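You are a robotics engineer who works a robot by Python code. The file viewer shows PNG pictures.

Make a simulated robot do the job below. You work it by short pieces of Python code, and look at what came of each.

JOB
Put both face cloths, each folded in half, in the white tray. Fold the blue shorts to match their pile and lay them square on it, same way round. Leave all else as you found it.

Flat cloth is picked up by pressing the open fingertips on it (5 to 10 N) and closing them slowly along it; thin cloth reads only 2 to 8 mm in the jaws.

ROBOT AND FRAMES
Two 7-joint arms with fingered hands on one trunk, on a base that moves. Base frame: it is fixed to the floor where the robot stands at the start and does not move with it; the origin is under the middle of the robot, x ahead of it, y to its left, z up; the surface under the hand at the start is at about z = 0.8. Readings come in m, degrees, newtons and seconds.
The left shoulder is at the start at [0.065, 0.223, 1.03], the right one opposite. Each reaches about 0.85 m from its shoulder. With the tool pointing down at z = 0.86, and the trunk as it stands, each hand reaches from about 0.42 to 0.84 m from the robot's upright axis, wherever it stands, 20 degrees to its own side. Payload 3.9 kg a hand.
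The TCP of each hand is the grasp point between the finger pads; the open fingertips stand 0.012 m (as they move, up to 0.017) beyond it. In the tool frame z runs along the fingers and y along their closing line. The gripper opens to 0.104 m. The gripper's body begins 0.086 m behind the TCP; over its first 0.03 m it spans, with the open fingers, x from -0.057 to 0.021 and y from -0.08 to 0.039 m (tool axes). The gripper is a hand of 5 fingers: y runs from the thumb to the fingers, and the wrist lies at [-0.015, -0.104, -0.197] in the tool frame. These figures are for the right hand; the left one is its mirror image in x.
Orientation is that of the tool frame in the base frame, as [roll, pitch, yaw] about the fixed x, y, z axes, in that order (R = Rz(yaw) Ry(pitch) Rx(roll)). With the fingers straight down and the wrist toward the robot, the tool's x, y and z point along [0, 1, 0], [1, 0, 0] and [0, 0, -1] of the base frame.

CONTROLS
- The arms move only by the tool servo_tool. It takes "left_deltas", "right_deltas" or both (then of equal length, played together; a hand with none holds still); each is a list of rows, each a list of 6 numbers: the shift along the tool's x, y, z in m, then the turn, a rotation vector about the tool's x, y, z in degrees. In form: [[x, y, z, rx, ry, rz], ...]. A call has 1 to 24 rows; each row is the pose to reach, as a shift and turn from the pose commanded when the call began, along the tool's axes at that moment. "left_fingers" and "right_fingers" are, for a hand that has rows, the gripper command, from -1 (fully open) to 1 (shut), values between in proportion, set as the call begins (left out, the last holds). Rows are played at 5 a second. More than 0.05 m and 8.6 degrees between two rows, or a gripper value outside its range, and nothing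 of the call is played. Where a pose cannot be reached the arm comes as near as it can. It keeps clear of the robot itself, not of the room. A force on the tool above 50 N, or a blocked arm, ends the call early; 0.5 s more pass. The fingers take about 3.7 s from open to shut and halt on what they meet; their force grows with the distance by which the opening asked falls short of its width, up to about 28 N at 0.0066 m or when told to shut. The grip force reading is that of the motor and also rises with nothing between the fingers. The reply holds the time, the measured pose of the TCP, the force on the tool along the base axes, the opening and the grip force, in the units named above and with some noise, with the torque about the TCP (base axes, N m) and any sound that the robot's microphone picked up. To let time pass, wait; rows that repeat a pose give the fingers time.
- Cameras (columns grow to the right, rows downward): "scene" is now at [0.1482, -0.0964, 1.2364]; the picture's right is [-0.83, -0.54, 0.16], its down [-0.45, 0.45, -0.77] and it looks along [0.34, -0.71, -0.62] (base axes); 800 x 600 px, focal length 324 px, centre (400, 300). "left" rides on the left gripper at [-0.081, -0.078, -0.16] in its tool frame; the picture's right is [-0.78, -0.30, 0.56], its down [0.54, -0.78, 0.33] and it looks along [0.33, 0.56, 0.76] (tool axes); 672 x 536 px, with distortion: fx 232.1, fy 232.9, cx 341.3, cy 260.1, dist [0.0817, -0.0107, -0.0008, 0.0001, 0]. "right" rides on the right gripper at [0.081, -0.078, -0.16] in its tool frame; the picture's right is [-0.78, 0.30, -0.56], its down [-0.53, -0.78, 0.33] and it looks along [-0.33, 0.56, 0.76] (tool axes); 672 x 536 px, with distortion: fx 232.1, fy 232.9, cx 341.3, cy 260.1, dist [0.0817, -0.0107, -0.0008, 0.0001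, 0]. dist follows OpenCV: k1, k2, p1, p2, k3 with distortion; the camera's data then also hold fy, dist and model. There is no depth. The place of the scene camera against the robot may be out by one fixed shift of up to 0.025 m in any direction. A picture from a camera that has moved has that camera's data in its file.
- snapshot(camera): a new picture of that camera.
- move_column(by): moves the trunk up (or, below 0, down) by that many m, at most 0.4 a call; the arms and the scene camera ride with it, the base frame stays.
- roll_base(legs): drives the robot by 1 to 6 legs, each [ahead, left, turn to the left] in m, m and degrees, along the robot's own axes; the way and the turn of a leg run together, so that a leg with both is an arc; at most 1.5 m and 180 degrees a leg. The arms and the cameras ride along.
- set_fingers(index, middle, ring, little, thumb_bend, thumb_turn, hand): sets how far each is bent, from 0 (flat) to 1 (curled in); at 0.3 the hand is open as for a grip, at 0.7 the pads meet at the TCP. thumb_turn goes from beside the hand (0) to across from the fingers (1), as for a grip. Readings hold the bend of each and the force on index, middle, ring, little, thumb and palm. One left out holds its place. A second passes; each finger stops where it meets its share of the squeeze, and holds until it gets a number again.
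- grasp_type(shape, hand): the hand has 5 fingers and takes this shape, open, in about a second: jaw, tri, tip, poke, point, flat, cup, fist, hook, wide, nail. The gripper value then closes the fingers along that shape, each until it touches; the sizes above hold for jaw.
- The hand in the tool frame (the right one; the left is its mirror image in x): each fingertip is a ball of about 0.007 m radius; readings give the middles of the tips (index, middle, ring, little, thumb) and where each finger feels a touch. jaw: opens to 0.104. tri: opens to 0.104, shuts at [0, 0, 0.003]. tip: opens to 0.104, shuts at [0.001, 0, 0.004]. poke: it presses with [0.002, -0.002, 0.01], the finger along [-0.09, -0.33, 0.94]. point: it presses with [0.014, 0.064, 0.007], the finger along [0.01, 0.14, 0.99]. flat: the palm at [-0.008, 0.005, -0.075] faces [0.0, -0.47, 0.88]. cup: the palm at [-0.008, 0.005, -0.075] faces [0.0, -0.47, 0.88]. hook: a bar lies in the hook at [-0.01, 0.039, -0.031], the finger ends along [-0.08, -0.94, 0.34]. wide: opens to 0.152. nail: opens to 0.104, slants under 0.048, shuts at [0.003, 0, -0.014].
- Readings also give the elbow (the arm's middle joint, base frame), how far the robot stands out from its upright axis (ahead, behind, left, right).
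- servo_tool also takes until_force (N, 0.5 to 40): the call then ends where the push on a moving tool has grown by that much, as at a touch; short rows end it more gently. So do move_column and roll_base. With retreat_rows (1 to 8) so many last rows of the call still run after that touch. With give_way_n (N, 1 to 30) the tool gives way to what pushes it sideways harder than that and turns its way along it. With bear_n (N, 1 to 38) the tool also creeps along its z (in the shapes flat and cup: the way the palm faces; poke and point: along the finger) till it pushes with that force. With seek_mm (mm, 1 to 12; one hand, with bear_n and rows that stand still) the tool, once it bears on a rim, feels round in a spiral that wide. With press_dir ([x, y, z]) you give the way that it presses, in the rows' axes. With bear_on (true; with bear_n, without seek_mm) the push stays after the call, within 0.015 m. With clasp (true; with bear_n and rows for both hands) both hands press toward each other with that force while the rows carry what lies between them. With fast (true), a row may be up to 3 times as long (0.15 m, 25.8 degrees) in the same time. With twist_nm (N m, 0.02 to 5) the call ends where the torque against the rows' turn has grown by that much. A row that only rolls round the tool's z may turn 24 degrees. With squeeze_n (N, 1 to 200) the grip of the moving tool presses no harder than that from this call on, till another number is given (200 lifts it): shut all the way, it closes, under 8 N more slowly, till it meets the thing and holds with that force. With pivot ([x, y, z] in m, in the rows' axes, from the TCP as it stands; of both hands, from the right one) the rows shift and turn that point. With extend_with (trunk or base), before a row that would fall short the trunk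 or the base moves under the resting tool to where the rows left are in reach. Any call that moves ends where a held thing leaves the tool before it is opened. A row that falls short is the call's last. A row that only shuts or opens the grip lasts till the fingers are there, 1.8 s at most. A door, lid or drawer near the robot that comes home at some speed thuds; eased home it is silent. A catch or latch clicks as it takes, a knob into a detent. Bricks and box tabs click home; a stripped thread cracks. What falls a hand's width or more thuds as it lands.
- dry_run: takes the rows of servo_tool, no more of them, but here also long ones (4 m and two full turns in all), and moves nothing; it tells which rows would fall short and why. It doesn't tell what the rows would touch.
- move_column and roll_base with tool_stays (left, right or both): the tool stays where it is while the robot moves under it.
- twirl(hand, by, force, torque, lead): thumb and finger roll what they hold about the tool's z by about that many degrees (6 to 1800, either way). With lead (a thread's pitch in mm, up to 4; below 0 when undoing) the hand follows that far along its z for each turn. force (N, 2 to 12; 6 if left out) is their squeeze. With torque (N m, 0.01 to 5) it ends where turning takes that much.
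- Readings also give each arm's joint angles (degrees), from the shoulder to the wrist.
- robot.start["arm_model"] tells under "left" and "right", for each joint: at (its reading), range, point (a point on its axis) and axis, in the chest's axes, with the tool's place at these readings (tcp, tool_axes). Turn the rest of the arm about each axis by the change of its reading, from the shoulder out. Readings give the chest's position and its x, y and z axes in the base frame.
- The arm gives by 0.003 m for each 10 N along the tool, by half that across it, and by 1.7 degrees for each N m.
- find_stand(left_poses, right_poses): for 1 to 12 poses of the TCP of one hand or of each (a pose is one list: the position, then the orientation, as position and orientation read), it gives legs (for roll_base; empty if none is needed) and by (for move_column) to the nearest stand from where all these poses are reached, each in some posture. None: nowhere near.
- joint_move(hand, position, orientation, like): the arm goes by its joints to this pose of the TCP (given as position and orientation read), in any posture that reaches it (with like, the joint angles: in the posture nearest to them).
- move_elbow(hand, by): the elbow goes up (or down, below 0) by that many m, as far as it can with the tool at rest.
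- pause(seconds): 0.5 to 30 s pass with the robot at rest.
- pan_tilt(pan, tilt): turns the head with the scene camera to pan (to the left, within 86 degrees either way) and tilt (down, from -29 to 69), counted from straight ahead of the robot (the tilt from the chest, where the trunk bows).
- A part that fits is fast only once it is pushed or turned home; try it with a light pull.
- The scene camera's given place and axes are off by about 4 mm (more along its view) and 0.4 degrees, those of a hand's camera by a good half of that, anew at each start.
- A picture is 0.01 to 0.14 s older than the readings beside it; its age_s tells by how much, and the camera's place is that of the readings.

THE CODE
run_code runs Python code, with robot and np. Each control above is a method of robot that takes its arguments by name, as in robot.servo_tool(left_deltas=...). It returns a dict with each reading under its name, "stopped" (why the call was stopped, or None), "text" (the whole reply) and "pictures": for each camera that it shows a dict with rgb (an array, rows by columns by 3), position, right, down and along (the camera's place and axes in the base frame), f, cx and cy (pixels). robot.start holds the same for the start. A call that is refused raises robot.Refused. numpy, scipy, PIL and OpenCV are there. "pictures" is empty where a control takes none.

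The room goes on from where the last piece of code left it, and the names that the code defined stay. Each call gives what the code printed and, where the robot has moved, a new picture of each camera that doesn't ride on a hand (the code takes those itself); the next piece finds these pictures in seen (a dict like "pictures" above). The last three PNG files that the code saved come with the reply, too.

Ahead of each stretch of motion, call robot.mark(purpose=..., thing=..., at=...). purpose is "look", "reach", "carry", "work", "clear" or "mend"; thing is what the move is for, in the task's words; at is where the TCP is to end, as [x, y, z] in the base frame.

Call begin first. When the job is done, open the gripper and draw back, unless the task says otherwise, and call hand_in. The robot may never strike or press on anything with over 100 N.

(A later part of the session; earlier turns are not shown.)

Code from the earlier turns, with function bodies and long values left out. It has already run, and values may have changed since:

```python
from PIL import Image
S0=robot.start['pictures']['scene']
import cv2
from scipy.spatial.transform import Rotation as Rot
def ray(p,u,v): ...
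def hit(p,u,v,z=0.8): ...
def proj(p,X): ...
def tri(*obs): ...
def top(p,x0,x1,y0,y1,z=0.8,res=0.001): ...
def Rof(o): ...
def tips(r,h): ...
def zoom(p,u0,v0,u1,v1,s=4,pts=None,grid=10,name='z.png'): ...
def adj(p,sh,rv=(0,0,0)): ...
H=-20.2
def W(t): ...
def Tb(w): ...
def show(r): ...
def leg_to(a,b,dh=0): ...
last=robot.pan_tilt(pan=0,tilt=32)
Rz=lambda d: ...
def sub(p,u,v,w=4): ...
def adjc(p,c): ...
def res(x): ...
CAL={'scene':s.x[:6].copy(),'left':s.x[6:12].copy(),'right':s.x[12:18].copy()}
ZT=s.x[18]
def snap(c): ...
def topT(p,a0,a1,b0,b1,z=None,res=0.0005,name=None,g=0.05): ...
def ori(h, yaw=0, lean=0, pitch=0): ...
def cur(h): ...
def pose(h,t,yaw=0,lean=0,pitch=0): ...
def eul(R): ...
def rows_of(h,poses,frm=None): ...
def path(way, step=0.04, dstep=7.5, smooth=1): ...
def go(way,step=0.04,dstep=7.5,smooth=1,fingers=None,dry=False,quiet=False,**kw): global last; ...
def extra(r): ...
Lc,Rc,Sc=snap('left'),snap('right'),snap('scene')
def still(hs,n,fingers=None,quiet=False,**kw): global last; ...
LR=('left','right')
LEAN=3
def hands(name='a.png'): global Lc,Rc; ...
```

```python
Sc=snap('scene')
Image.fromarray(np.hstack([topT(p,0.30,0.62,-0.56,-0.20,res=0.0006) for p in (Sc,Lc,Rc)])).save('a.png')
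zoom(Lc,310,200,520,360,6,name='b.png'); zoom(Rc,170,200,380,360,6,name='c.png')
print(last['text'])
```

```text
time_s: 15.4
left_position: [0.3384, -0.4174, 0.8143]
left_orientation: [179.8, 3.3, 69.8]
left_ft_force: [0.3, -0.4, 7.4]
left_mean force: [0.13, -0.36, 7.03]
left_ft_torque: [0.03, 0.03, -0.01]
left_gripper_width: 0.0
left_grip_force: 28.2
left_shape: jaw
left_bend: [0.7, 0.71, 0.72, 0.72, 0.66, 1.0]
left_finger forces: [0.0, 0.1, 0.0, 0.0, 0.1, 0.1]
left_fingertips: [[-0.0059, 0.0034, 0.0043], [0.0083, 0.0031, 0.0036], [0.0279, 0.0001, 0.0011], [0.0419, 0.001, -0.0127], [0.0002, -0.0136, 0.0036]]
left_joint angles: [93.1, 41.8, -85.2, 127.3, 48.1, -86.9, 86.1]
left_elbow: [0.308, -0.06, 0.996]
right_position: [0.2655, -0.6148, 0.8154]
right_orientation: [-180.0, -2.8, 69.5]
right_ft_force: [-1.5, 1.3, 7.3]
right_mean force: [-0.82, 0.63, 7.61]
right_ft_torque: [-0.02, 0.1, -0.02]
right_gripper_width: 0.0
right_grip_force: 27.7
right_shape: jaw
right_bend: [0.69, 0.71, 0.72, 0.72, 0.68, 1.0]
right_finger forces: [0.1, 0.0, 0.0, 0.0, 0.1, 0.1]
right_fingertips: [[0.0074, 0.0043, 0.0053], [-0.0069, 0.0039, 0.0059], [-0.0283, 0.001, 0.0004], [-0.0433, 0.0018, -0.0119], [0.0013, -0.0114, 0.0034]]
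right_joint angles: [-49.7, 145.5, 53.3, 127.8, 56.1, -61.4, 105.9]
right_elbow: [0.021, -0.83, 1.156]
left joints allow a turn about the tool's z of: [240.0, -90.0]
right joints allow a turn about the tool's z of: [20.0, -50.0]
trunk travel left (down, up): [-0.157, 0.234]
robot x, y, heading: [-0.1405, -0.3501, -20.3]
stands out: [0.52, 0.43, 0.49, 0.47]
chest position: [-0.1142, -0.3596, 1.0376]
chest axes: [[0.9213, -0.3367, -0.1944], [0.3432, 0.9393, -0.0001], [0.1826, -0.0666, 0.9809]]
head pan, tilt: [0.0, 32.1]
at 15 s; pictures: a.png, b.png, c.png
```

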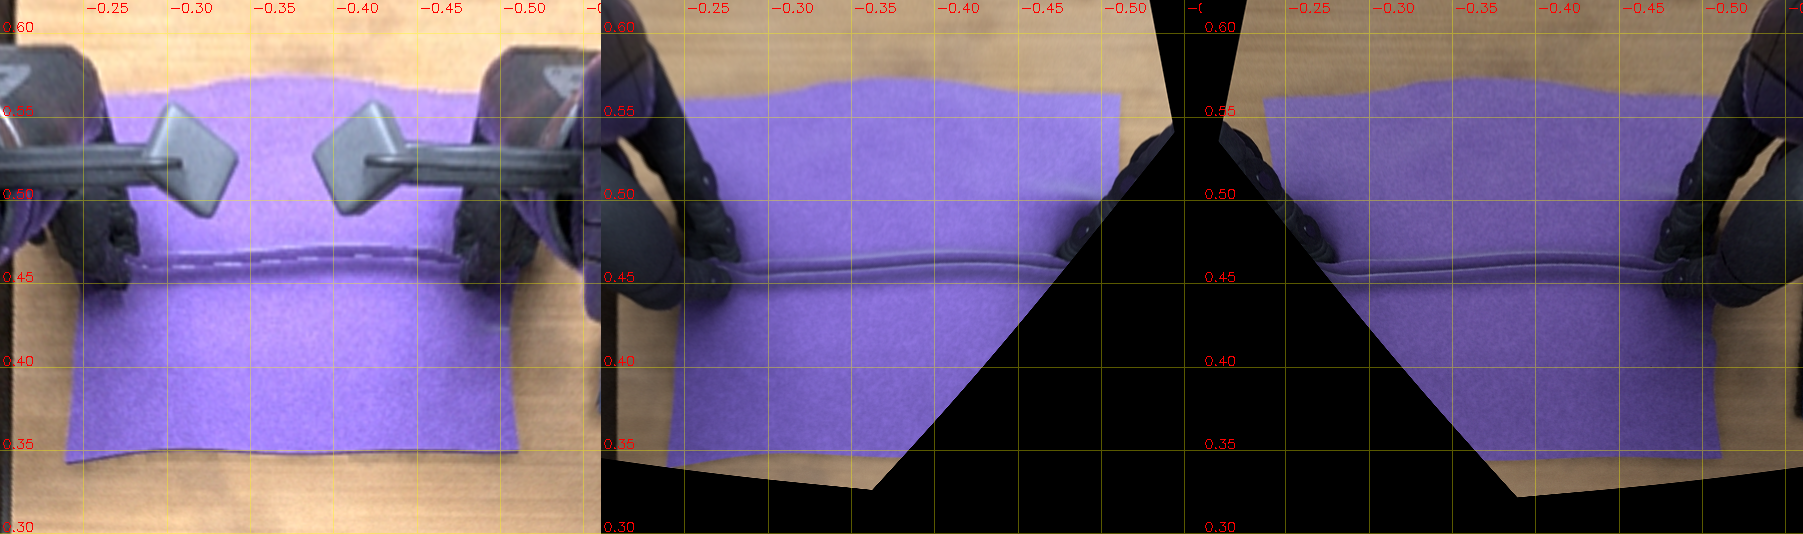

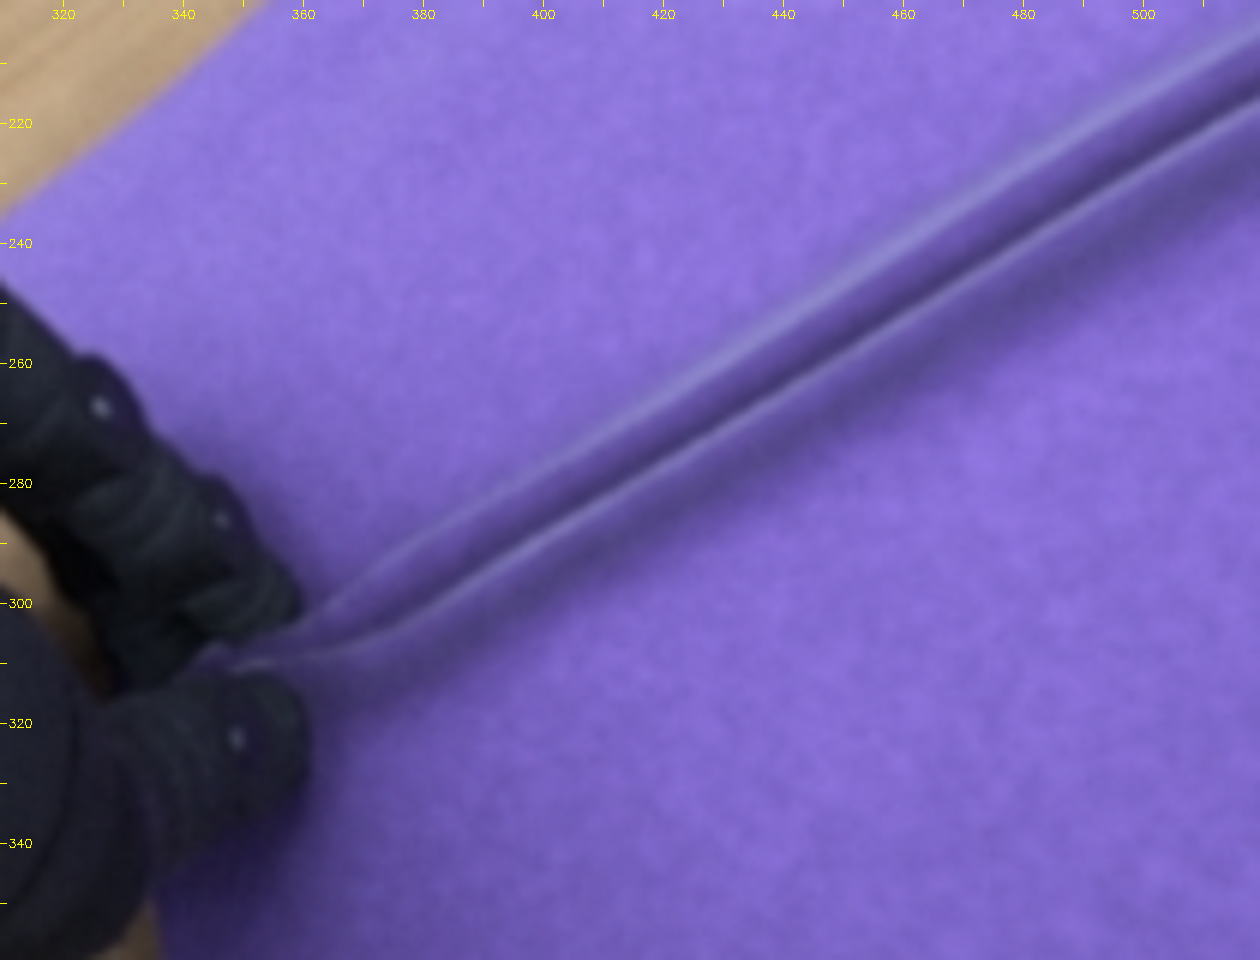

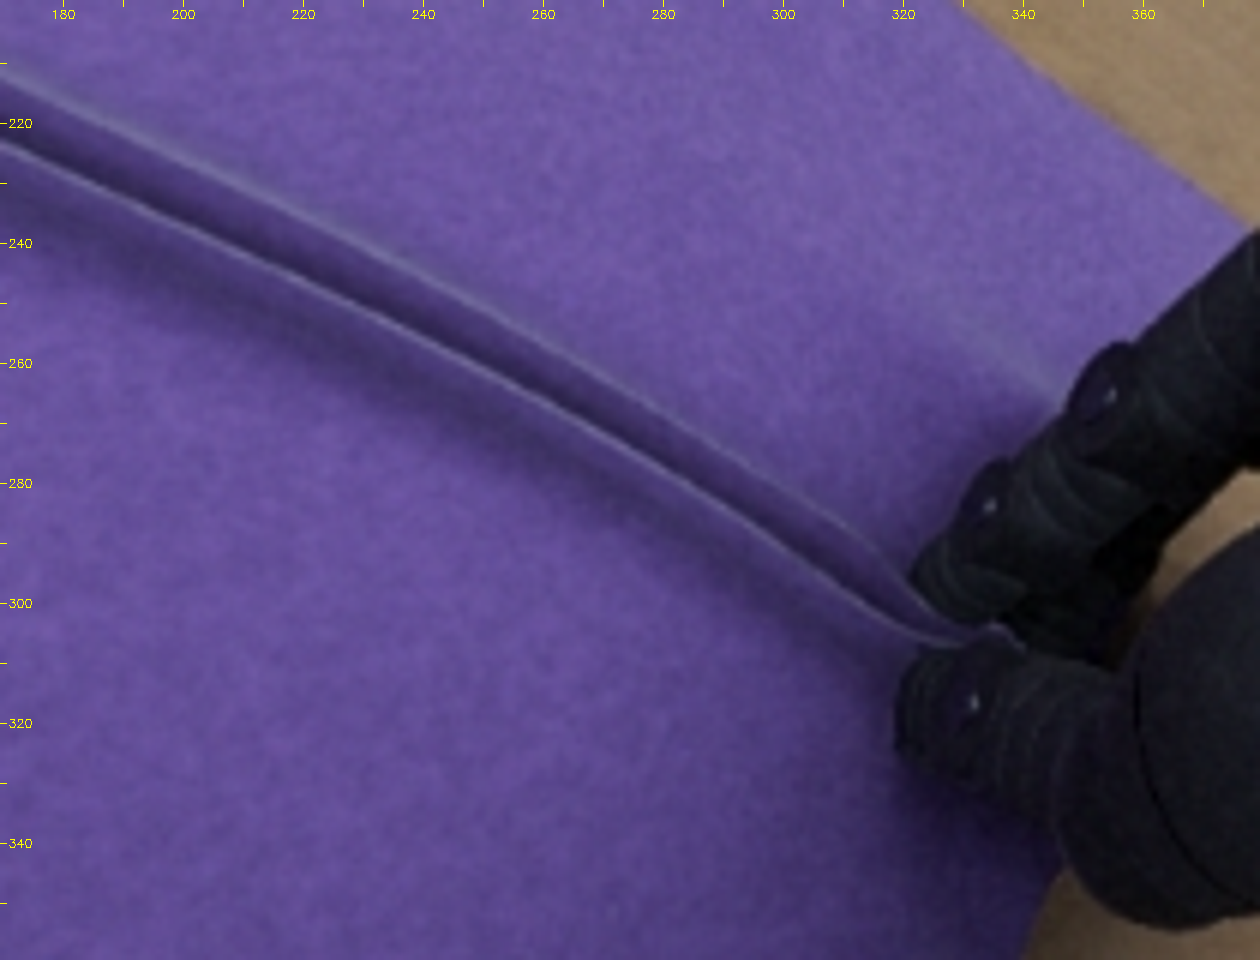

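```python
robot.mark(purpose='work',thing='purple face cloth',at=W([0.48,-0.487,0.98]).round(3).tolist())
go({'left':[pose('left',[0.4615,-0.274,0.85],0,LEAN),pose('left',[0.4615,-0.273,0.93],0,LEAN),pose('left',[0.48,-0.273,0.98],0,LEAN)],
    'right':[pose('right',[0.4615,-0.486,0.85],0,LEAN),pose('right',[0.4615,-0.487,0.93],0,LEAN),pose('right',[0.48,-0.487,0.98],0,LEAN)]},step=[0.012,0.02,0.02])
hands()
S=adjc(S0,CAL['scene'])
for uv in [(553,225),(507,201),(598,212)]: print(Tb(hit(S,*uv,ZT)).round(3))
for uv in [(558.5,215.5),(510.5,190.5),(556,184.5),(602,204)]: print(Tb(hit(S,*uv,ZT+0.04)).round(3))
def PP(h,t,*a):
    p,R=pose(h,t,*a); return p.round(4).tolist()+eul(R)
for a_ in (0.86,0.95,1.02,1.1):
    print(a_,robot.find_stand(left_poses=[PP('left',[a_,-0.273,0.93])],right_poses=[PP('right',[a_,-0.487,0.93])])['text'])
```

```text
t 17.9 stopped None | base [-0.0111 -0.3771] -0.1
  left [ 0.4804 -0.2738  0.9778] [-179.8, 2.7, 69.3] F [-0.7, -2.6, 0.1] w 0.0 g 28.2 ff [0.1, 0.0, 0.0, 0.1, 0.0, 0.0] q [110.3, 38.1, -71.9, 117.2, 71.4, -97.3, 75.2] el [0.32 0.03 1.08]
  right [ 0.4795 -0.4873  0.978 ] [-179.8, -3.3, 69.9] F [1.0, 2.7, -0.1] w 0.0 g 28.2 ff [0.0, 0.0, 0.0, 0.0, 0.0, 0.1] q [-34.9, 141.2, 67.0, 118.0, 86.6, -68.4, 80.6] el [ 0.25 -0.79  1.21]
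  >> left joints allow a turn about the tool's z of: [210.0, -140.0] | right joints allow a turn about the tool's z of: [20.0, -120.0]
[ 0.663 -1.239  0.8  ]
[ 0.881 -1.238  0.8  ]
[ 0.666 -1.614  0.8  ]
[ 0.66  -1.235  0.84 ]
[ 0.888 -1.247  0.84 ]
[ 0.882 -1.587  0.84 ]
[ 0.663 -1.596  0.84 ]
0.86 legs: [[0.225, 0.0, 0.0]]
by: 0.0
0.95 legs: [[0.3, 0.0, 0.0]]
by: 0.2
1.02 legs: None
by: None
1.1 legs: None
by: None
at 18 s; pictures: scene, a.png
```

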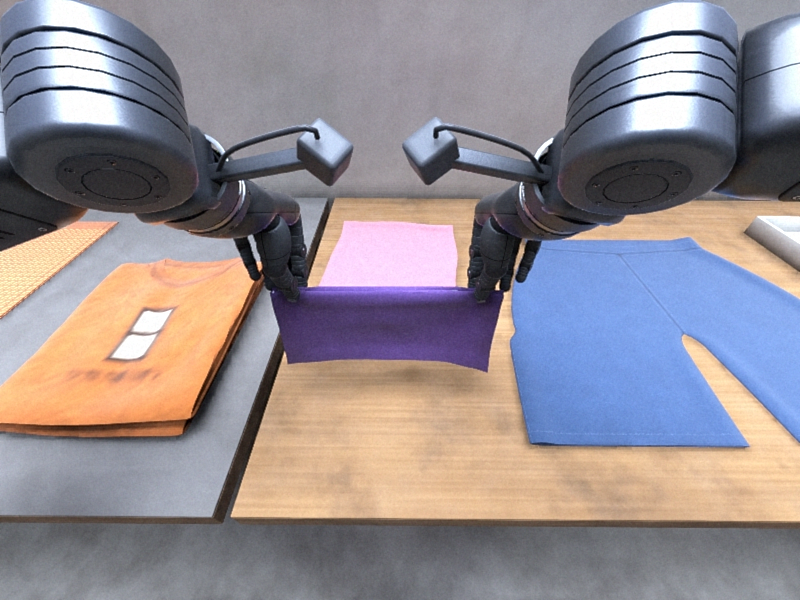

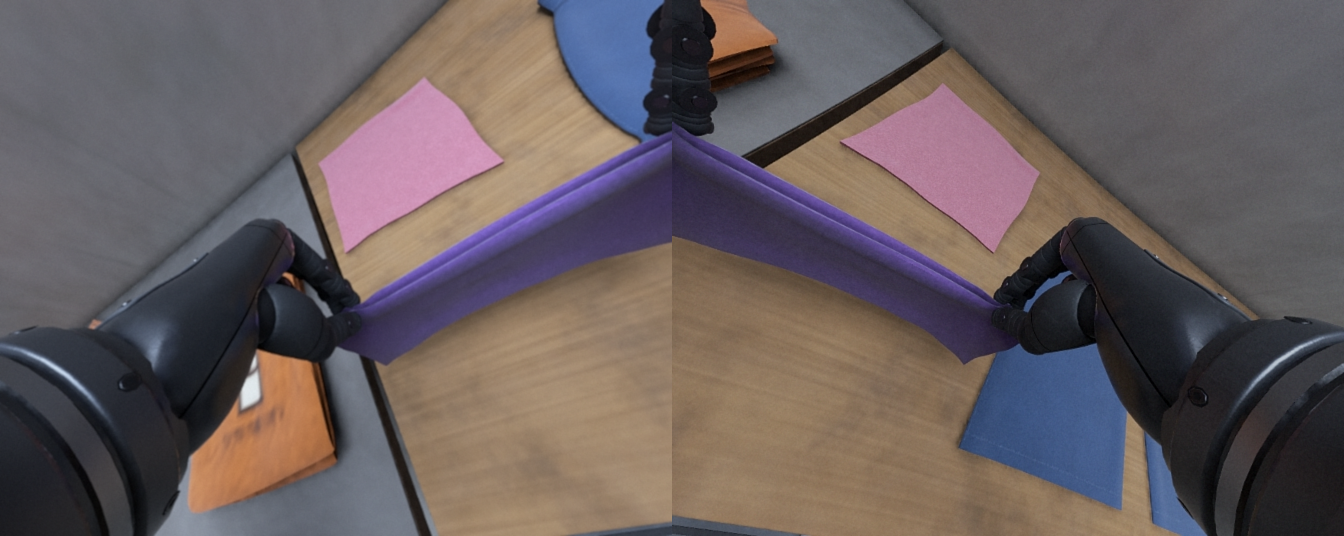

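```python
robot.mark(purpose='carry',thing='purple face cloth',at=W([0.56,-1.523,0.98]).round(3).tolist())
last=robot.roll_base(legs=[leg_to(0.07,-1.412)]); show(last); extra(last)
hands(); Sc=snap('scene')
```

```text
t 24.4 stopped None | base [ 0.0761 -1.4142] 0.5
  left [ 0.5673 -1.3082  0.9765] [-179.8, 2.7, 69.7] F [-0.6, -2.0, 0.1] w 0.0 g 28.3 ff [0.0, 0.0, 0.1, 0.0, 0.1, 0.1] q [110.2, 38.0, -72.0, 117.3, 71.2, -97.2, 75.4] el [ 0.41 -1.    1.08]
  right [ 0.5678 -1.5214  0.9773] [-179.9, -3.3, 70.2] F [0.9, 2.0, 0.0] w 0.0 g 27.9 ff [0.0, 0.0, 0.0, 0.0, 0.0, 0.0] q [-34.9, 141.2, 66.9, 118.1, 86.4, -68.4, 80.8] el [ 0.34 -1.83  1.21]
at 25 s; pictures: scene, a.png
```

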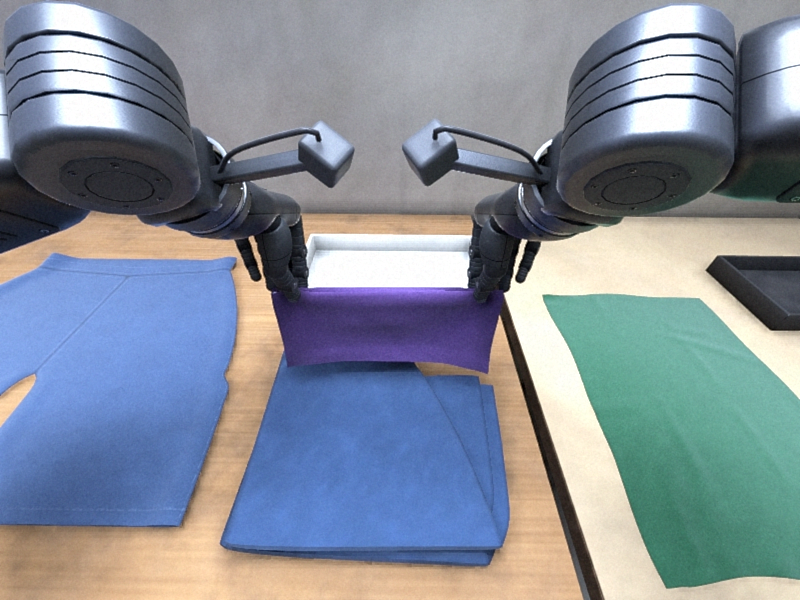

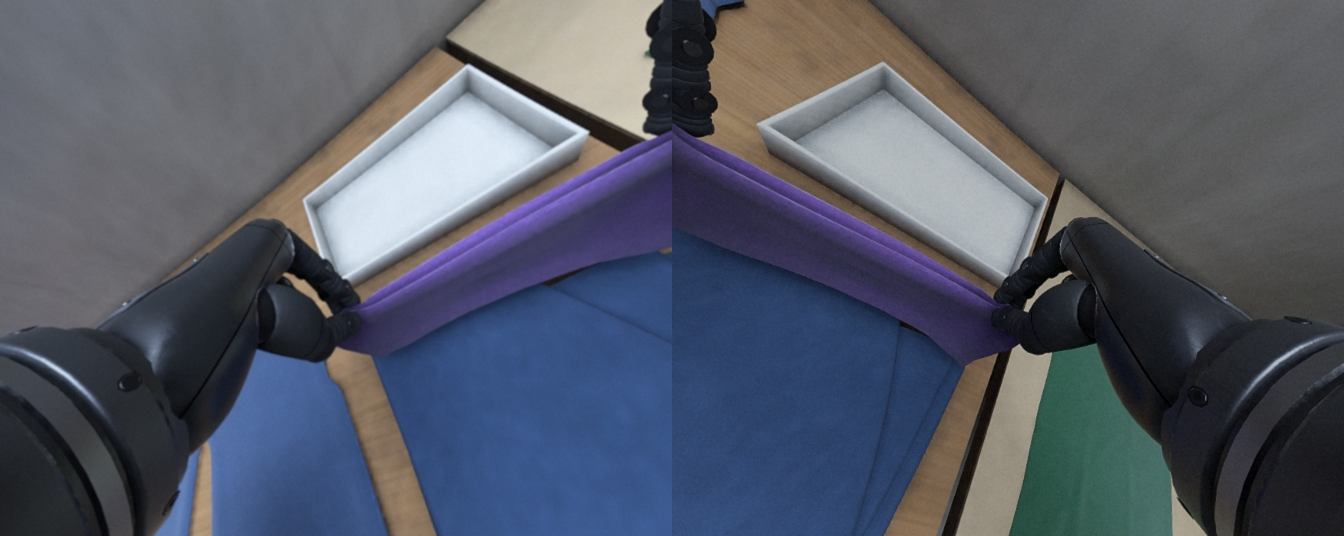

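```python
for n,a,b in [('FL',(303,200),(884-672,62)),('FR',(468,63),(1048-672,197))]:
    X,e=tri((Lc,*sub(Lc,*a)),(Rc,*sub(Rc,*b))); print(n,Tb(X).round(4),e)
X,e=tri((Lc,467,92),(Rc,1035-672,209)); print('floor FR',Tb(X).round(4),e)
X,e=tri((Lc,317,212),(Rc,884-672,90)); print('floor FL',Tb(X).round(4),e)
Image.fromarray(np.vstack([np.hstack([topT(p,0.62,0.93,-1.62,-1.18,z=z,res=0.0006) for p in (Lc,Rc)]) for z in (0.84,0.806)])).save('a.png')
Image.fromarray(np.hstack([topT(p,0.30,0.66,-1.60,-1.18,z=0.825,res=0.0005) for p in (Sc,)])).save('b.png')
zoom(Sc,200,330,540,590,4,name='c.png')
```

```text
FL [ 0.8771 -1.2378  0.8527] [0.0001, 0.0001]
FR [ 0.8688 -1.5743  0.8558] [0.0002, 0.0002]
floor FR [ 0.8947 -1.5824  0.7908] [0.0014, 0.0014]
floor FL [ 0.891  -1.2335  0.7941] [0.0028, 0.0028]
at 25 s; pictures: a.png, b.png, c.png
```

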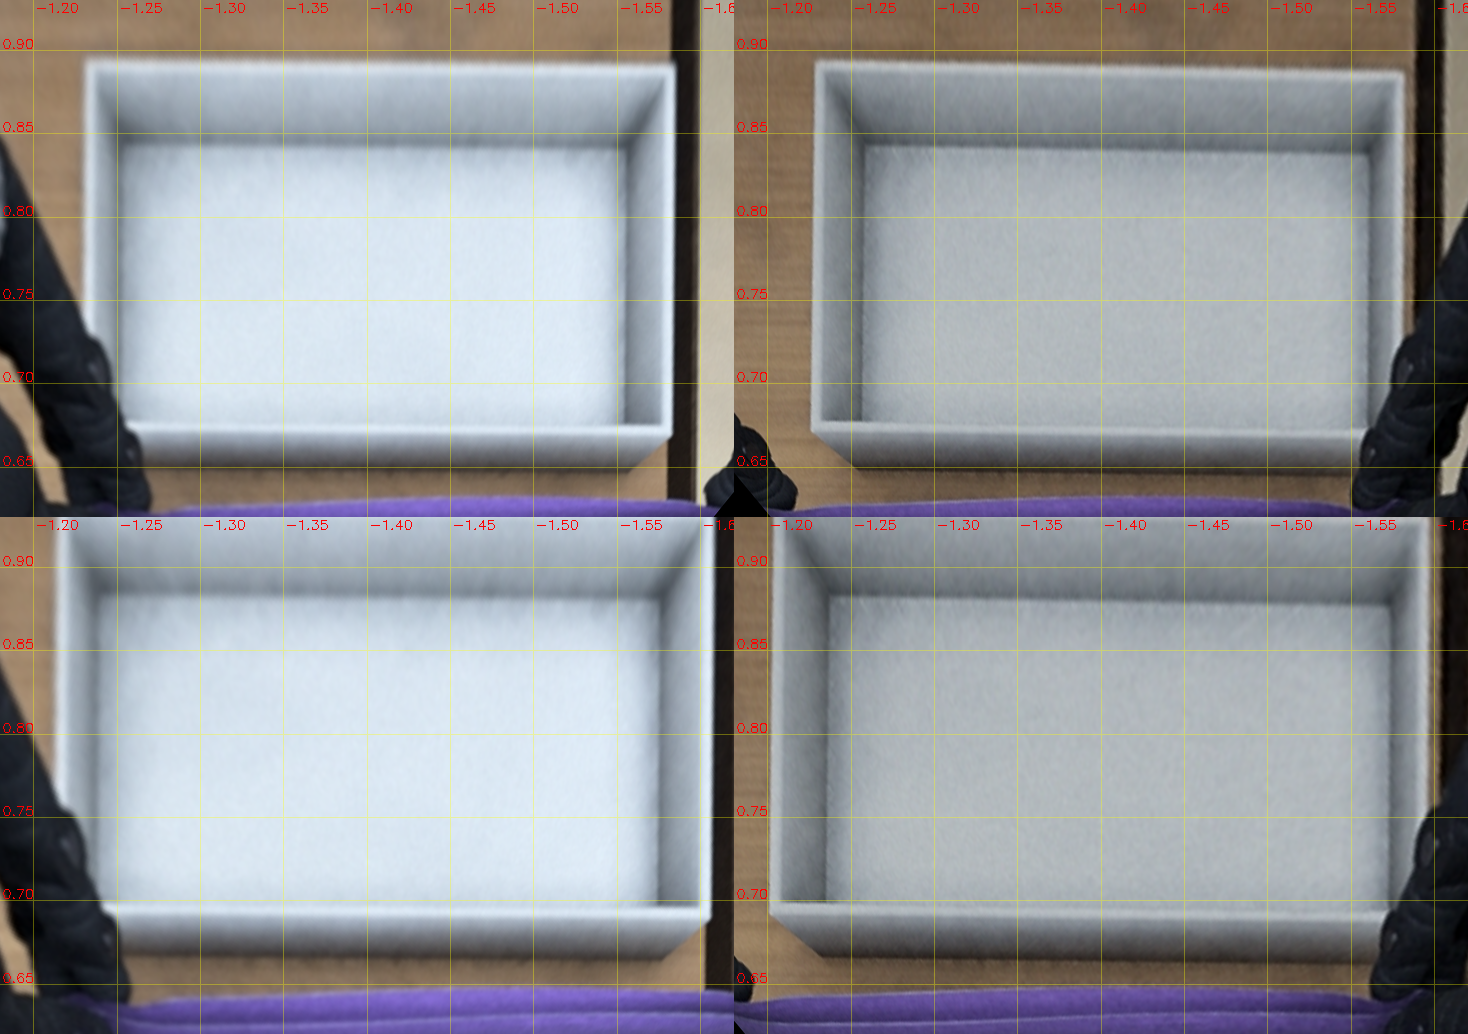

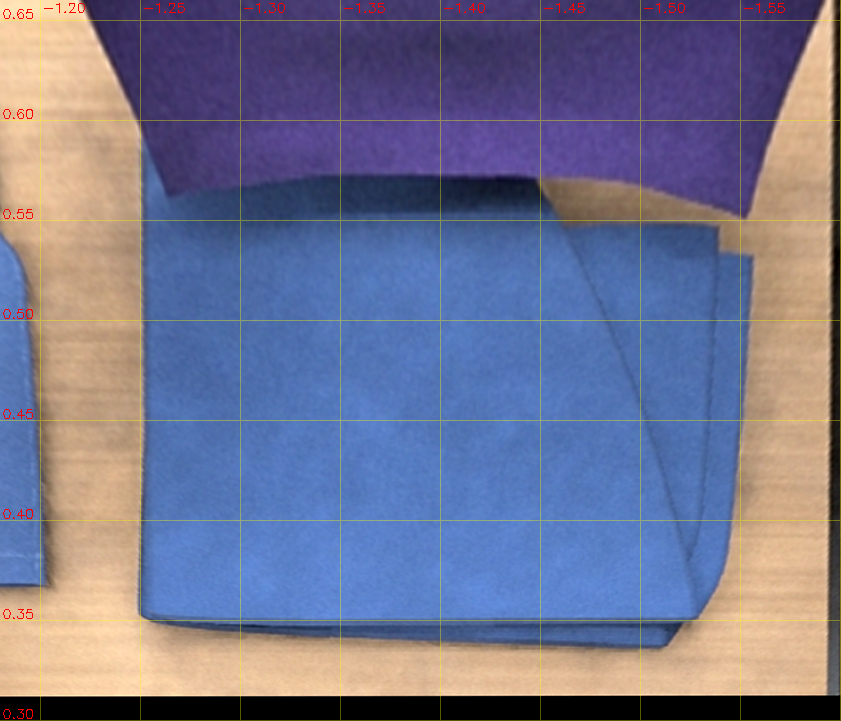

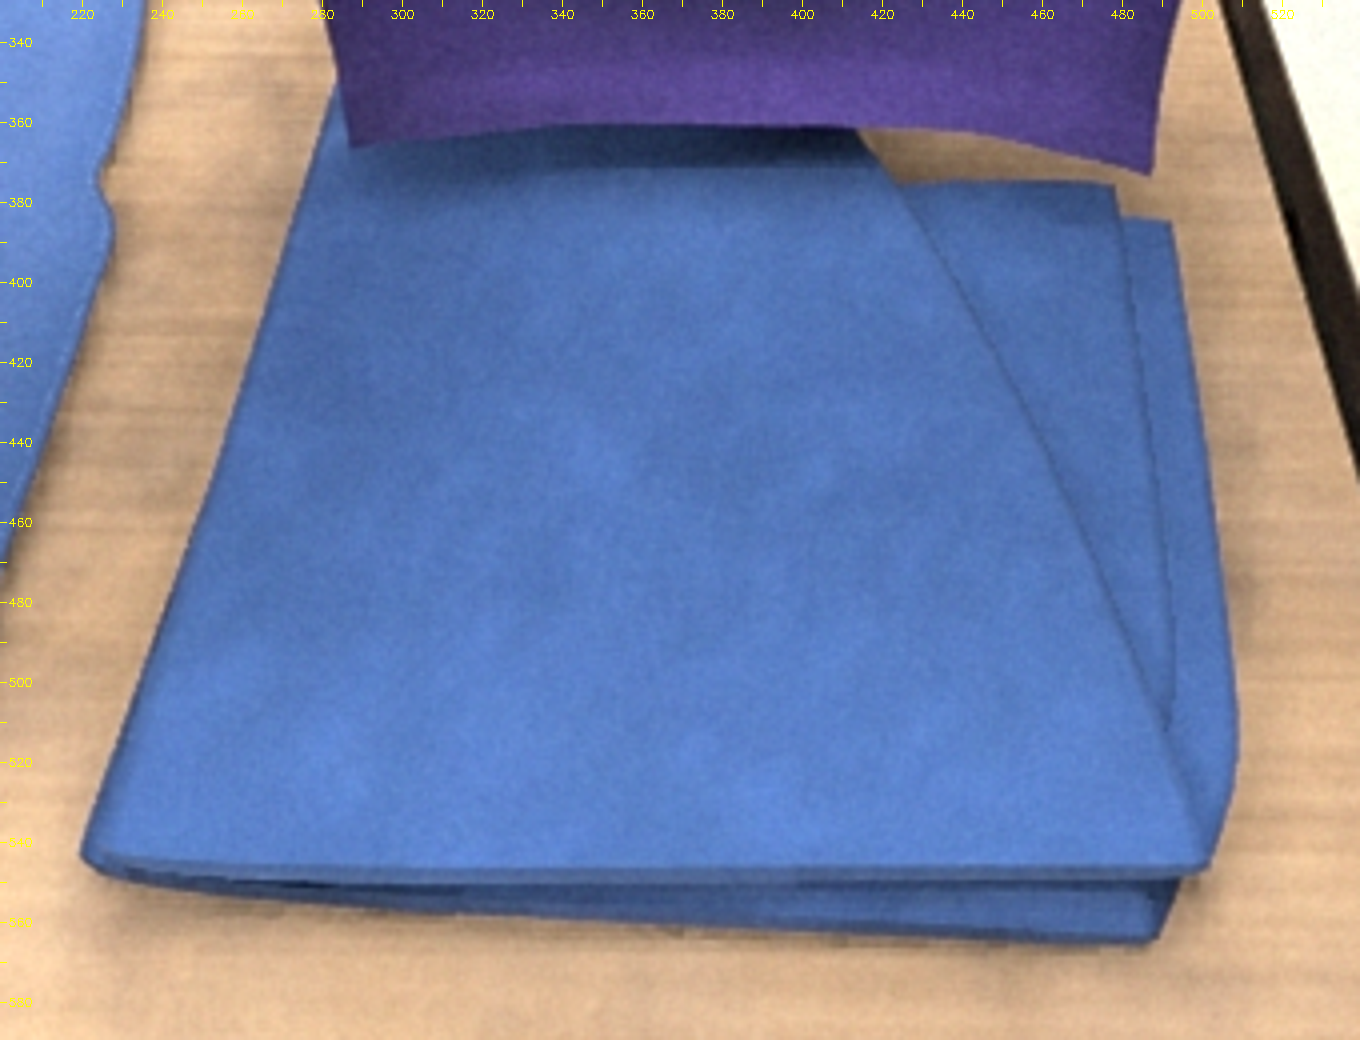

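```python
def both(pts,bc,half,yaw=0,lean=3,pitch=0):
    # pts: (a,z) or (a,z,b) of the middle between the hands
    w={'left':[],'right':[]}
    for q in pts:
        c=np.array([q[0],q[2] if len(q)>2 else bc,q[1]])
        for h,s in (('left',1),('right',-1)): w[h].append(pose(h,c+Rz(yaw)@[0,s*half,0],yaw,lean,pitch))
    return w
BC=-1.406
w=both([(0.66,0.985),(0.70,0.972),(0.706,0.936),(0.716,0.922),(0.745,0.897),(0.775,0.870),(0.795,0.852)],BC,0.106,-0.6)
go(w,dry=True)
robot.mark(purpose='carry',thing='purple face cloth',at=W([0.823,-1.512,0.825]).round(3).tolist())
go(w,step=[0.028,0.022,0.014,0.012,0.014,0.014,0.014])
hands()
```

```text
8 rows: right hand would fall short: row 3, 4, 5, 6, 7, 8 (row 3: joint 2 at its end (1 is at the shoulder); short by 0.004 m and 0.0 degrees; another posture of the arm reaches the last pose; with extend_with the robot looks for a place from which the rows are in reach)
left fingertips at the last pose, as now bent (base frame): [[0.298, -1.501, 0.849], [0.303, -1.488, 0.848], [0.307, -1.469, 0.85], [0.314, -1.455, 0.863], [0.285, -1.49, 0.85]]
right fingertips at the last pose, as now bent (base frame): [[0.229, -1.687, 0.848], [0.224, -1.7, 0.847], [0.213, -1.719, 0.851], [0.209, -1.734, 0.862], [0.212, -1.686, 0.85]]
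t 26.9 stopped None | base [ 0.0761 -1.4143] 0.5
  left [ 0.6711 -1.2999  0.9815] [179.8, 2.7, 69.1] F [-0.4, -1.2, 0.0] w 0.0 g 27.9 ff [0.0, 0.0, 0.0, 0.0, 0.1, 0.1] q [108.7, 32.6, -73.6, 94.9, 66.8, -89.0, 59.1] el [ 0.42 -1.03  1.07]
  right [ 0.6652 -1.512   0.9813] [179.8, -3.2, 69.2] F [0.7, 1.0, 0.1] w 0.0 g 27.4 ff [0.0, 0.0, 0.0, 0.1, 0.0, 0.1] q [-58.3, 146.5, 88.8, 96.6, 75.5, -79.6, 67.0] el [ 0.41 -1.8   1.13]
  >> right hand out of reach, approached as far as the arm can: row 4 (row 4: joint 2 at its end (1 is at the shoulder); short by 0.005 m and 0.0 degrees) | left joints allow a turn about the tool's z of: [120.0, -110.0] | right joints allow a turn about the tool's z of: [0.0, -80.0]
at 27 s; pictures: scene, a.png
```

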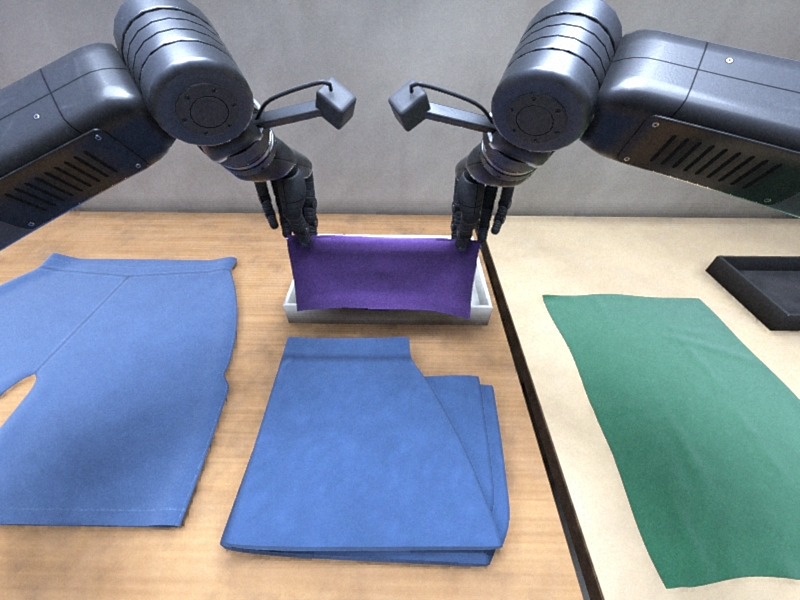

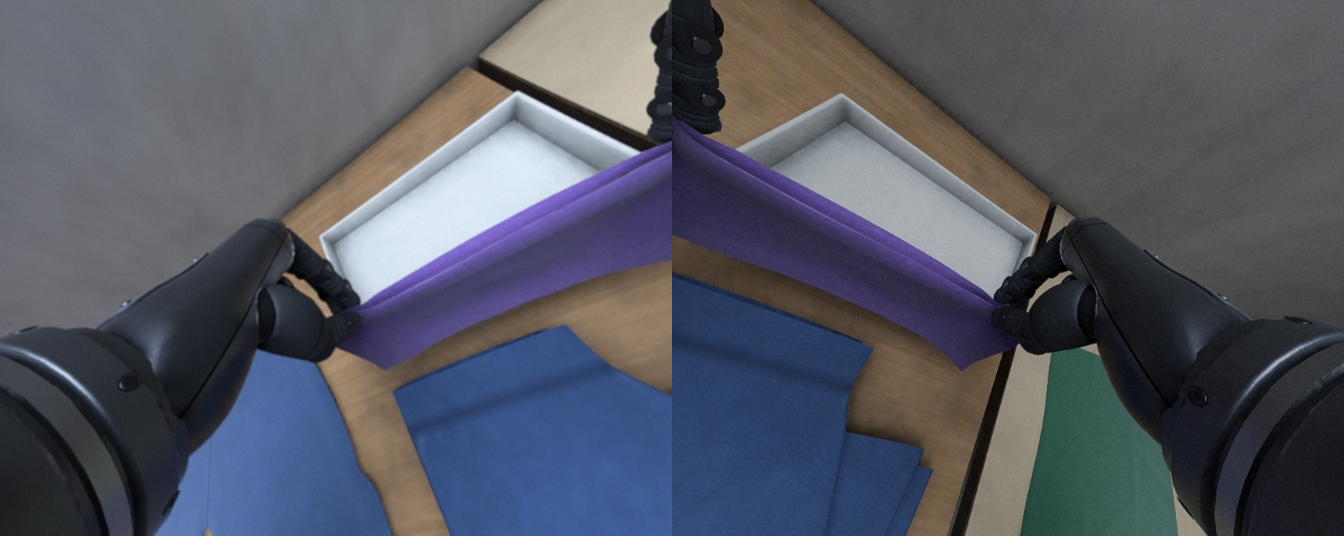

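```python
AM=robot.start['arm_model']
def fk(h,q,full=False):
    m=AM[h]; R=np.eye(3); t=np.zeros(3); ax=[];pt=[]
    for i in range(7):
        a=np.array(m['axis'][i]); a=a/np.linalg.norm(a); p=np.array(m['point'][i])
        ax.append(R@a); pt.append(R@p+t)
        Ri=cv2.Rodrigues(a*np.radians(q[i]-m['at'][i]))[0]
        t=t+R@(p-Ri@p); R=R@Ri
    P_=R@np.array(m['tcp'])+t; Rt=R@np.array(m['tool_axes']).T
    return (P_,Rt,np.array(ax),np.array(pt)) if full else (P_,Rt)
def chest(a,b,dh,dz=0,bow=11.22):
    R=Rz(H+dh); return W([a,b,0])+R@[0.027,0,1.0376+dz],R@Rot.from_euler('y',bow,degrees=True).as_matrix()
def ik(h,ps,ch,q0,marg=3,it=60):
    cp,cR=ch; p=cR.T@(ps[0]-cp); R=cR.T@ps[1]; q=np.array(q0,float); lo,hi=np.array(AM[h]['range']).T; lo=lo+marg; hi=hi-marg
    q=np.clip(q,lo,hi)
    for k in range(it):
        P_,Rt,ax,pt=fk(h,q,True); e=np.r_[p-P_,0.2*cv2.Rodrigues(R@Rt.T)[0].ravel()]
        if np.linalg.norm(e)<3e-4: break
        J=np.vstack([np.cross(ax,P_-pt).T,0.2*ax.T]); act=np.ones(7)
        for _ in range(3):
            Ja=J*act; dq=np.degrees(Ja.T@np.linalg.solve(Ja@Ja.T+2e-4*np.eye(6),e))
            bad=((q<=lo+1e-6)&(dq<0))|((q>=hi-1e-6)&(dq>0))
            if not bad.any(): break
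            act[bad]=0
        dq*=min(1,10/max(1e-9,np.abs(dq).max())); q=np.clip(q+dq,lo,hi)
    return q,np.linalg.norm(e)
cp=np.array(last['chest position']); cR=np.array(last['chest axes']).T
for h in LR:
    p,R=fk(h,last[h+'_joint angles']); print(cp+cR@p-last[h+'_position'])
print(chest(0.0761,-1.4143,0.5)[0],cp)
w=both([(0.67,0.982),(0.706,0.936),(0.775,0.870),(0.823,0.825)],BC,0.106,-0.6)
out=[]
for a_ in (0.076,0.12,0.16,0.2):
  for db in (0,0.1,0.2,0.3):
    for dh in (0,10,20,30):
        ch=chest(a_,-1.414+db,dh); E=[];Q=[]
        for h in LR:
            q=last[h+'_joint angles']; em=0
            for ps in w[h]:
                q,e=ik(h,ps,ch,q); em=max(em,e)
            E.append(em);Q.append(q.round())
        if max(E)<0.012: print(a_,db,dh,np.round(E,4),Q)
```

```text
[0.00014631 0.00195267 0.00074736]
[-0.00010428  0.00216399  0.00128046]
[-0.39151622 -1.36268945  1.0376    ] [-0.3887 -1.3631  1.038 ]
0.12 0 10 [0.0002 0.0001] [array([ 96.,   6., -81.,  53.,  60., -63.,  41.]), array([-63., 144.,  63.,  82.,  72., -53.,  68.])]
0.12 0 20 [0.0002 0.0001] [array([ 97., -16., -79.,  27.,  65., -57.,  26.]), array([-63., 126.,  66.,  93.,  65., -58.,  70.])]
0.12 0.1 10 [0.0002 0.0001] [array([ 97., -10., -83.,  40.,  59., -62.,  45.]), array([-63., 131.,  64.,  84.,  73., -50.,  56.])]
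0.12 0.2 0 [0.0002 0.0001] [array([ 98.,  -9., -84.,  40.,  56., -66.,  55.]), array([-63., 140.,  59.,  69.,  91., -41.,  35.])]
0.16 0 10 [0. 0.] [array([ 95.,  13., -82.,  69.,  57., -67.,  50.]), array([-63., 139.,  65.,  93.,  66., -57.,  75.])]
0.16 0 20 [0.0001 0.0003] [array([ 96.,  -4., -82.,  52.,  60., -62.,  41.]), array([-63., 122.,  67., 103.,  61., -63.,  76.])]
0.16 0 30 [0.0088 0.0001] [array([100., -20., -90.,  37.,  72., -54.,  33.]), array([-63., 104.,  70., 111.,  57., -68.,  74.])]
0.16 0.1 0 [0.0001 0.0001] [array([ 96.,  15., -84.,  74.,  53., -72.,  63.]), array([-63., 143.,  63.,  85.,  74., -49.,  59.])]
0.16 0.1 10 [0.     0.0001] [array([ 97.,  -2., -85.,  59.,  56., -68.,  56.]), array([-63., 125.,  66.,  95.,  67., -54.,  62.])]
0.16 0.1 20 [0.0003 0.0001] [array([ 98., -20., -84.,  39.,  60., -62.,  45.]), array([-63., 107.,  69., 103.,  63., -59.,  61.])]
0.16 0.2 0 [0.0001 0.0001] [array([ 98.,  -2., -86.,  58.,  54., -71.,  65.]), array([-63., 132.,  63.,  82.,  81., -45.,  43.])]
0.16 0.2 10 [0.0014 0.0001] [array([100., -20., -90.,  39.,  61., -64.,  56.]), array([-63., 114.,  67.,  91.,  73., -50.,  45.])]
0.16 0.3 0 [0.0113 0.0001] [array([100., -20., -90.,  36.,  57., -65.,  64.]), array([-63., 125.,  62.,  73.,  94., -42.,  21.])]
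0.2 0 10 [0.0002 0.0003] [array([ 95.,  18., -82.,  82.,  55., -71.,  57.]), array([-63., 135.,  67., 103.,  62., -62.,  80.])]
0.2 0 20 [0.0001 0.0002] [array([ 96.,   3., -83.,  68.,  57., -66.,  50.]), array([-63., 118.,  69., 112.,  58., -67.,  81.])]
0.2 0 30 [0.0001 0.0002] [array([ 97., -14., -84.,  53.,  61., -62.,  41.]), array([-63., 100.,  71., 120.,  55., -72.,  78.])]
0.2 0.1 0 [0.0002 0.0001] [array([ 96.,  18., -85.,  85.,  52., -76.,  70.]), array([-63., 137.,  66.,  96.,  68., -53.,  66.])]
0.2 0.1 10 [0.     0.0002] [array([ 97.,   3., -86.,  73.,  54., -72.,  64.]), array([-63., 120.,  68., 105.,  63., -58.,  67.])]
0.2 0.1 20 [0.     0.0001] [array([ 98., -12., -86.,  59.,  57., -67.,  56.]), array([-63., 102.,  70., 113.,  60., -63.,  65.])]
0.2 0.2 0 [0.0003 0.0001] [array([ 98.,   2., -88.,  71.,  52., -76.,  73.]), array([-63., 125.,  66.,  93.,  73., -49.,  49.])]
0.2 0.2 10 [0.0001 0.0002] [array([ 99., -14., -88.,  56.,  55., -71.,  66.]), array([-63., 107.,  69., 101.,  69., -54.,  49.])]
0.2 0.3 0 [0.0001 0.0002] [array([ 99., -18., -89.,  46.,  55., -72.,  70.]), array([-63., 118.,  65.,  84.,  85., -45.,  28.])]
at 27 s; pictures: none, as the robot has not moved
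```

```python
PILE=dict(S=snap('scene'),L=Lc,R=Rc)
robot.mark(purpose='carry',thing='purple face cloth',at=last['right_position'])
last=robot.roll_base(legs=[leg_to(0.145,-1.37,12)],tool_stays='both'); show(last); extra(last)
w=both([(0.70,0.972),(0.706,0.936),(0.716,0.922),(0.745,0.897),(0.775,0.870),(0.795,0.852),(0.823,0.825)],BC,0.106,-0.6)
r=go(w,dry=True); print({k:v for k,v in r.items() if k not in('text','pictures')})
```

```text
t 32.0 stopped None | base [ 0.1471 -1.3684] 12.0
  left [ 0.6722 -1.3007  0.9807] [180.0, 3.1, 69.5] F [0.0, -0.7, -0.1] w 0.0 g 28.0 ff [0.1, 0.0, 0.0, 0.1, 0.0, 0.0] q [110.2, 15.4, -74.0, 96.8, 67.1, -90.9, 67.6] el [ 0.46 -1.    1.09]
  right [ 0.666  -1.5129  0.9805] [-179.9, -3.2, 69.3] F [0.4, 1.5, 0.0] w 0.0 g 28.7 ff [0.0, 0.1, 0.0, 0.0, 0.1, 0.0] q [-50.9, 117.9, 87.9, 122.6, 78.6, -88.3, 73.2] el [ 0.46 -1.82  1.11]
6 rows: every row is in reach
left fingertips at the last pose, as now bent (base frame): [[0.325, -1.51, 0.822], [0.33, -1.497, 0.821], [0.334, -1.478, 0.823], [0.34, -1.464, 0.836], [0.312, -1.499, 0.822]]
right fingertips at the last pose, as now bent (base frame): [[0.256, -1.696, 0.821], [0.251, -1.709, 0.82], [0.239, -1.728, 0.824], [0.236, -1.743, 0.835], [0.239, -1.695, 0.823]]
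{'stopped': None, 'every row is in reach': '', 'left fingertips at the last pose, as now bent (base frame)': [[0.325, -1.51, 0.822], [0.33, -1.497, 0.821], [0.334, -1.478, 0.823], [0.34, -1.464, 0.836], [0.312, -1.499, 0.822]], 'right fingertips at the last pose, as now bent (base frame)': [[0.256, -1.696, 0.821], [0.251, -1.709, 0.82], [0.239, -1.728, 0.824], [0.236, -1.743, 0.835], [0.239, -1.695, 0.823]]}
at 32 s; pictures: scene
```

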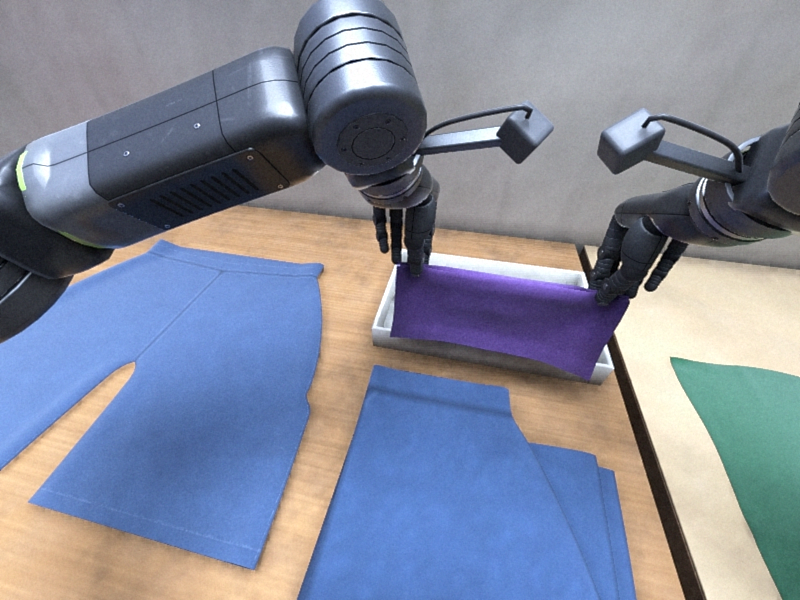

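```python
hands('h.png'); Sc=snap('scene'); PILE['S2']=Sc
Image.fromarray(np.hstack([topT(p,0.62,0.93,-1.62,-1.18,z=0.846,res=0.0007) for p in (Sc,Lc,Rc)])).save('a.png')
print(Tb(tri((Sc,*sub(Sc,391,336)),(PILE['S'],*sub(PILE['S'],298,311)))[0]),Tb(tri((Sc,*sub(Sc,589,381)),(PILE['S'],*sub(PILE['S'],470,318)))[0]))
```

```text
[ 0.66334938 -1.26032864  0.8393058 ] [ 0.63176557 -1.5359605   0.85499786]
at 33 s; pictures: h.png, a.png
```

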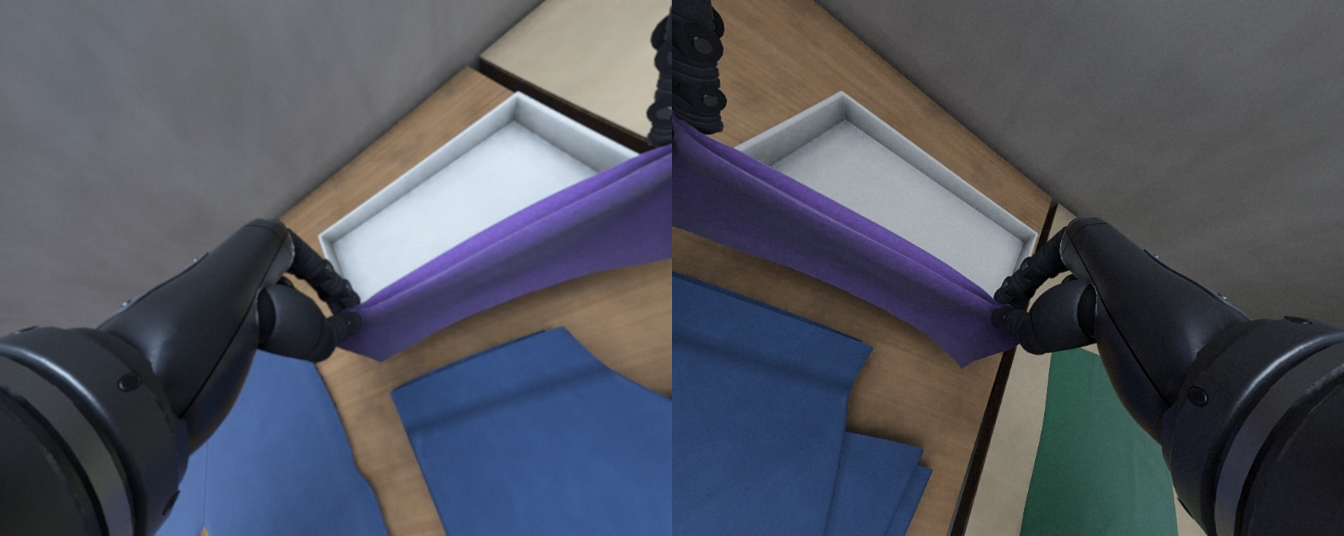

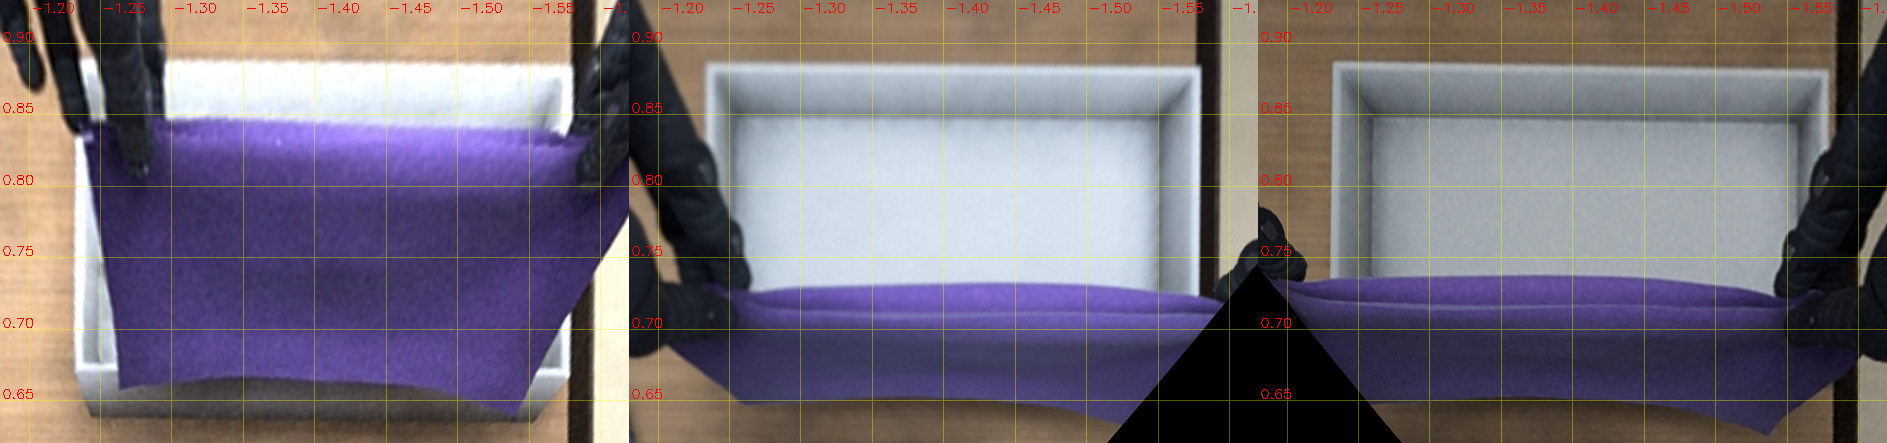

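```python
robot.mark(purpose='carry',thing='purple face cloth',at=W([0.823,-1.512,0.825]).round(3).tolist())
go(both([(0.712,0.976),(0.720,0.940),(0.745,0.923),(0.775,0.897),(0.80,0.866),(0.815,0.843)],BC,0.1055,-0.6),step=[0.016,0.012,0.012,0.013,0.013,0.011])
hands()
```

```text
t 38.0 stopped None | base [ 0.1471 -1.3685] 12.0
  left [ 0.8161 -1.2998  0.8433] [-179.9, 3.0, 69.0] F [0.3, -0.6, 0.2] w 0.0 g 28.6 ff [0.1, 0.0, 0.0, 0.0, 0.1, 0.0] q [97.2, 3.3, -80.6, 61.8, 56.9, -68.4, 49.5] el [ 0.48 -1.07  1.01]
  right [ 0.8141 -1.5109  0.8432] [-179.8, -3.2, 69.3] F [0.2, 0.5, -0.1] w 0.0 g 28.2 ff [0.0, 0.1, 0.0, 0.1, 0.0, 0.0] q [-53.5, 132.0, 55.8, 96.0, 71.0, -53.3, 70.3] el [ 0.51 -1.76  1.12]
  >> left joints allow a turn about the tool's z of: [60.0, -50.0] | right joints allow a turn about the tool's z of: [60.0, -100.0]
at 38 s; pictures: scene, a.png
```

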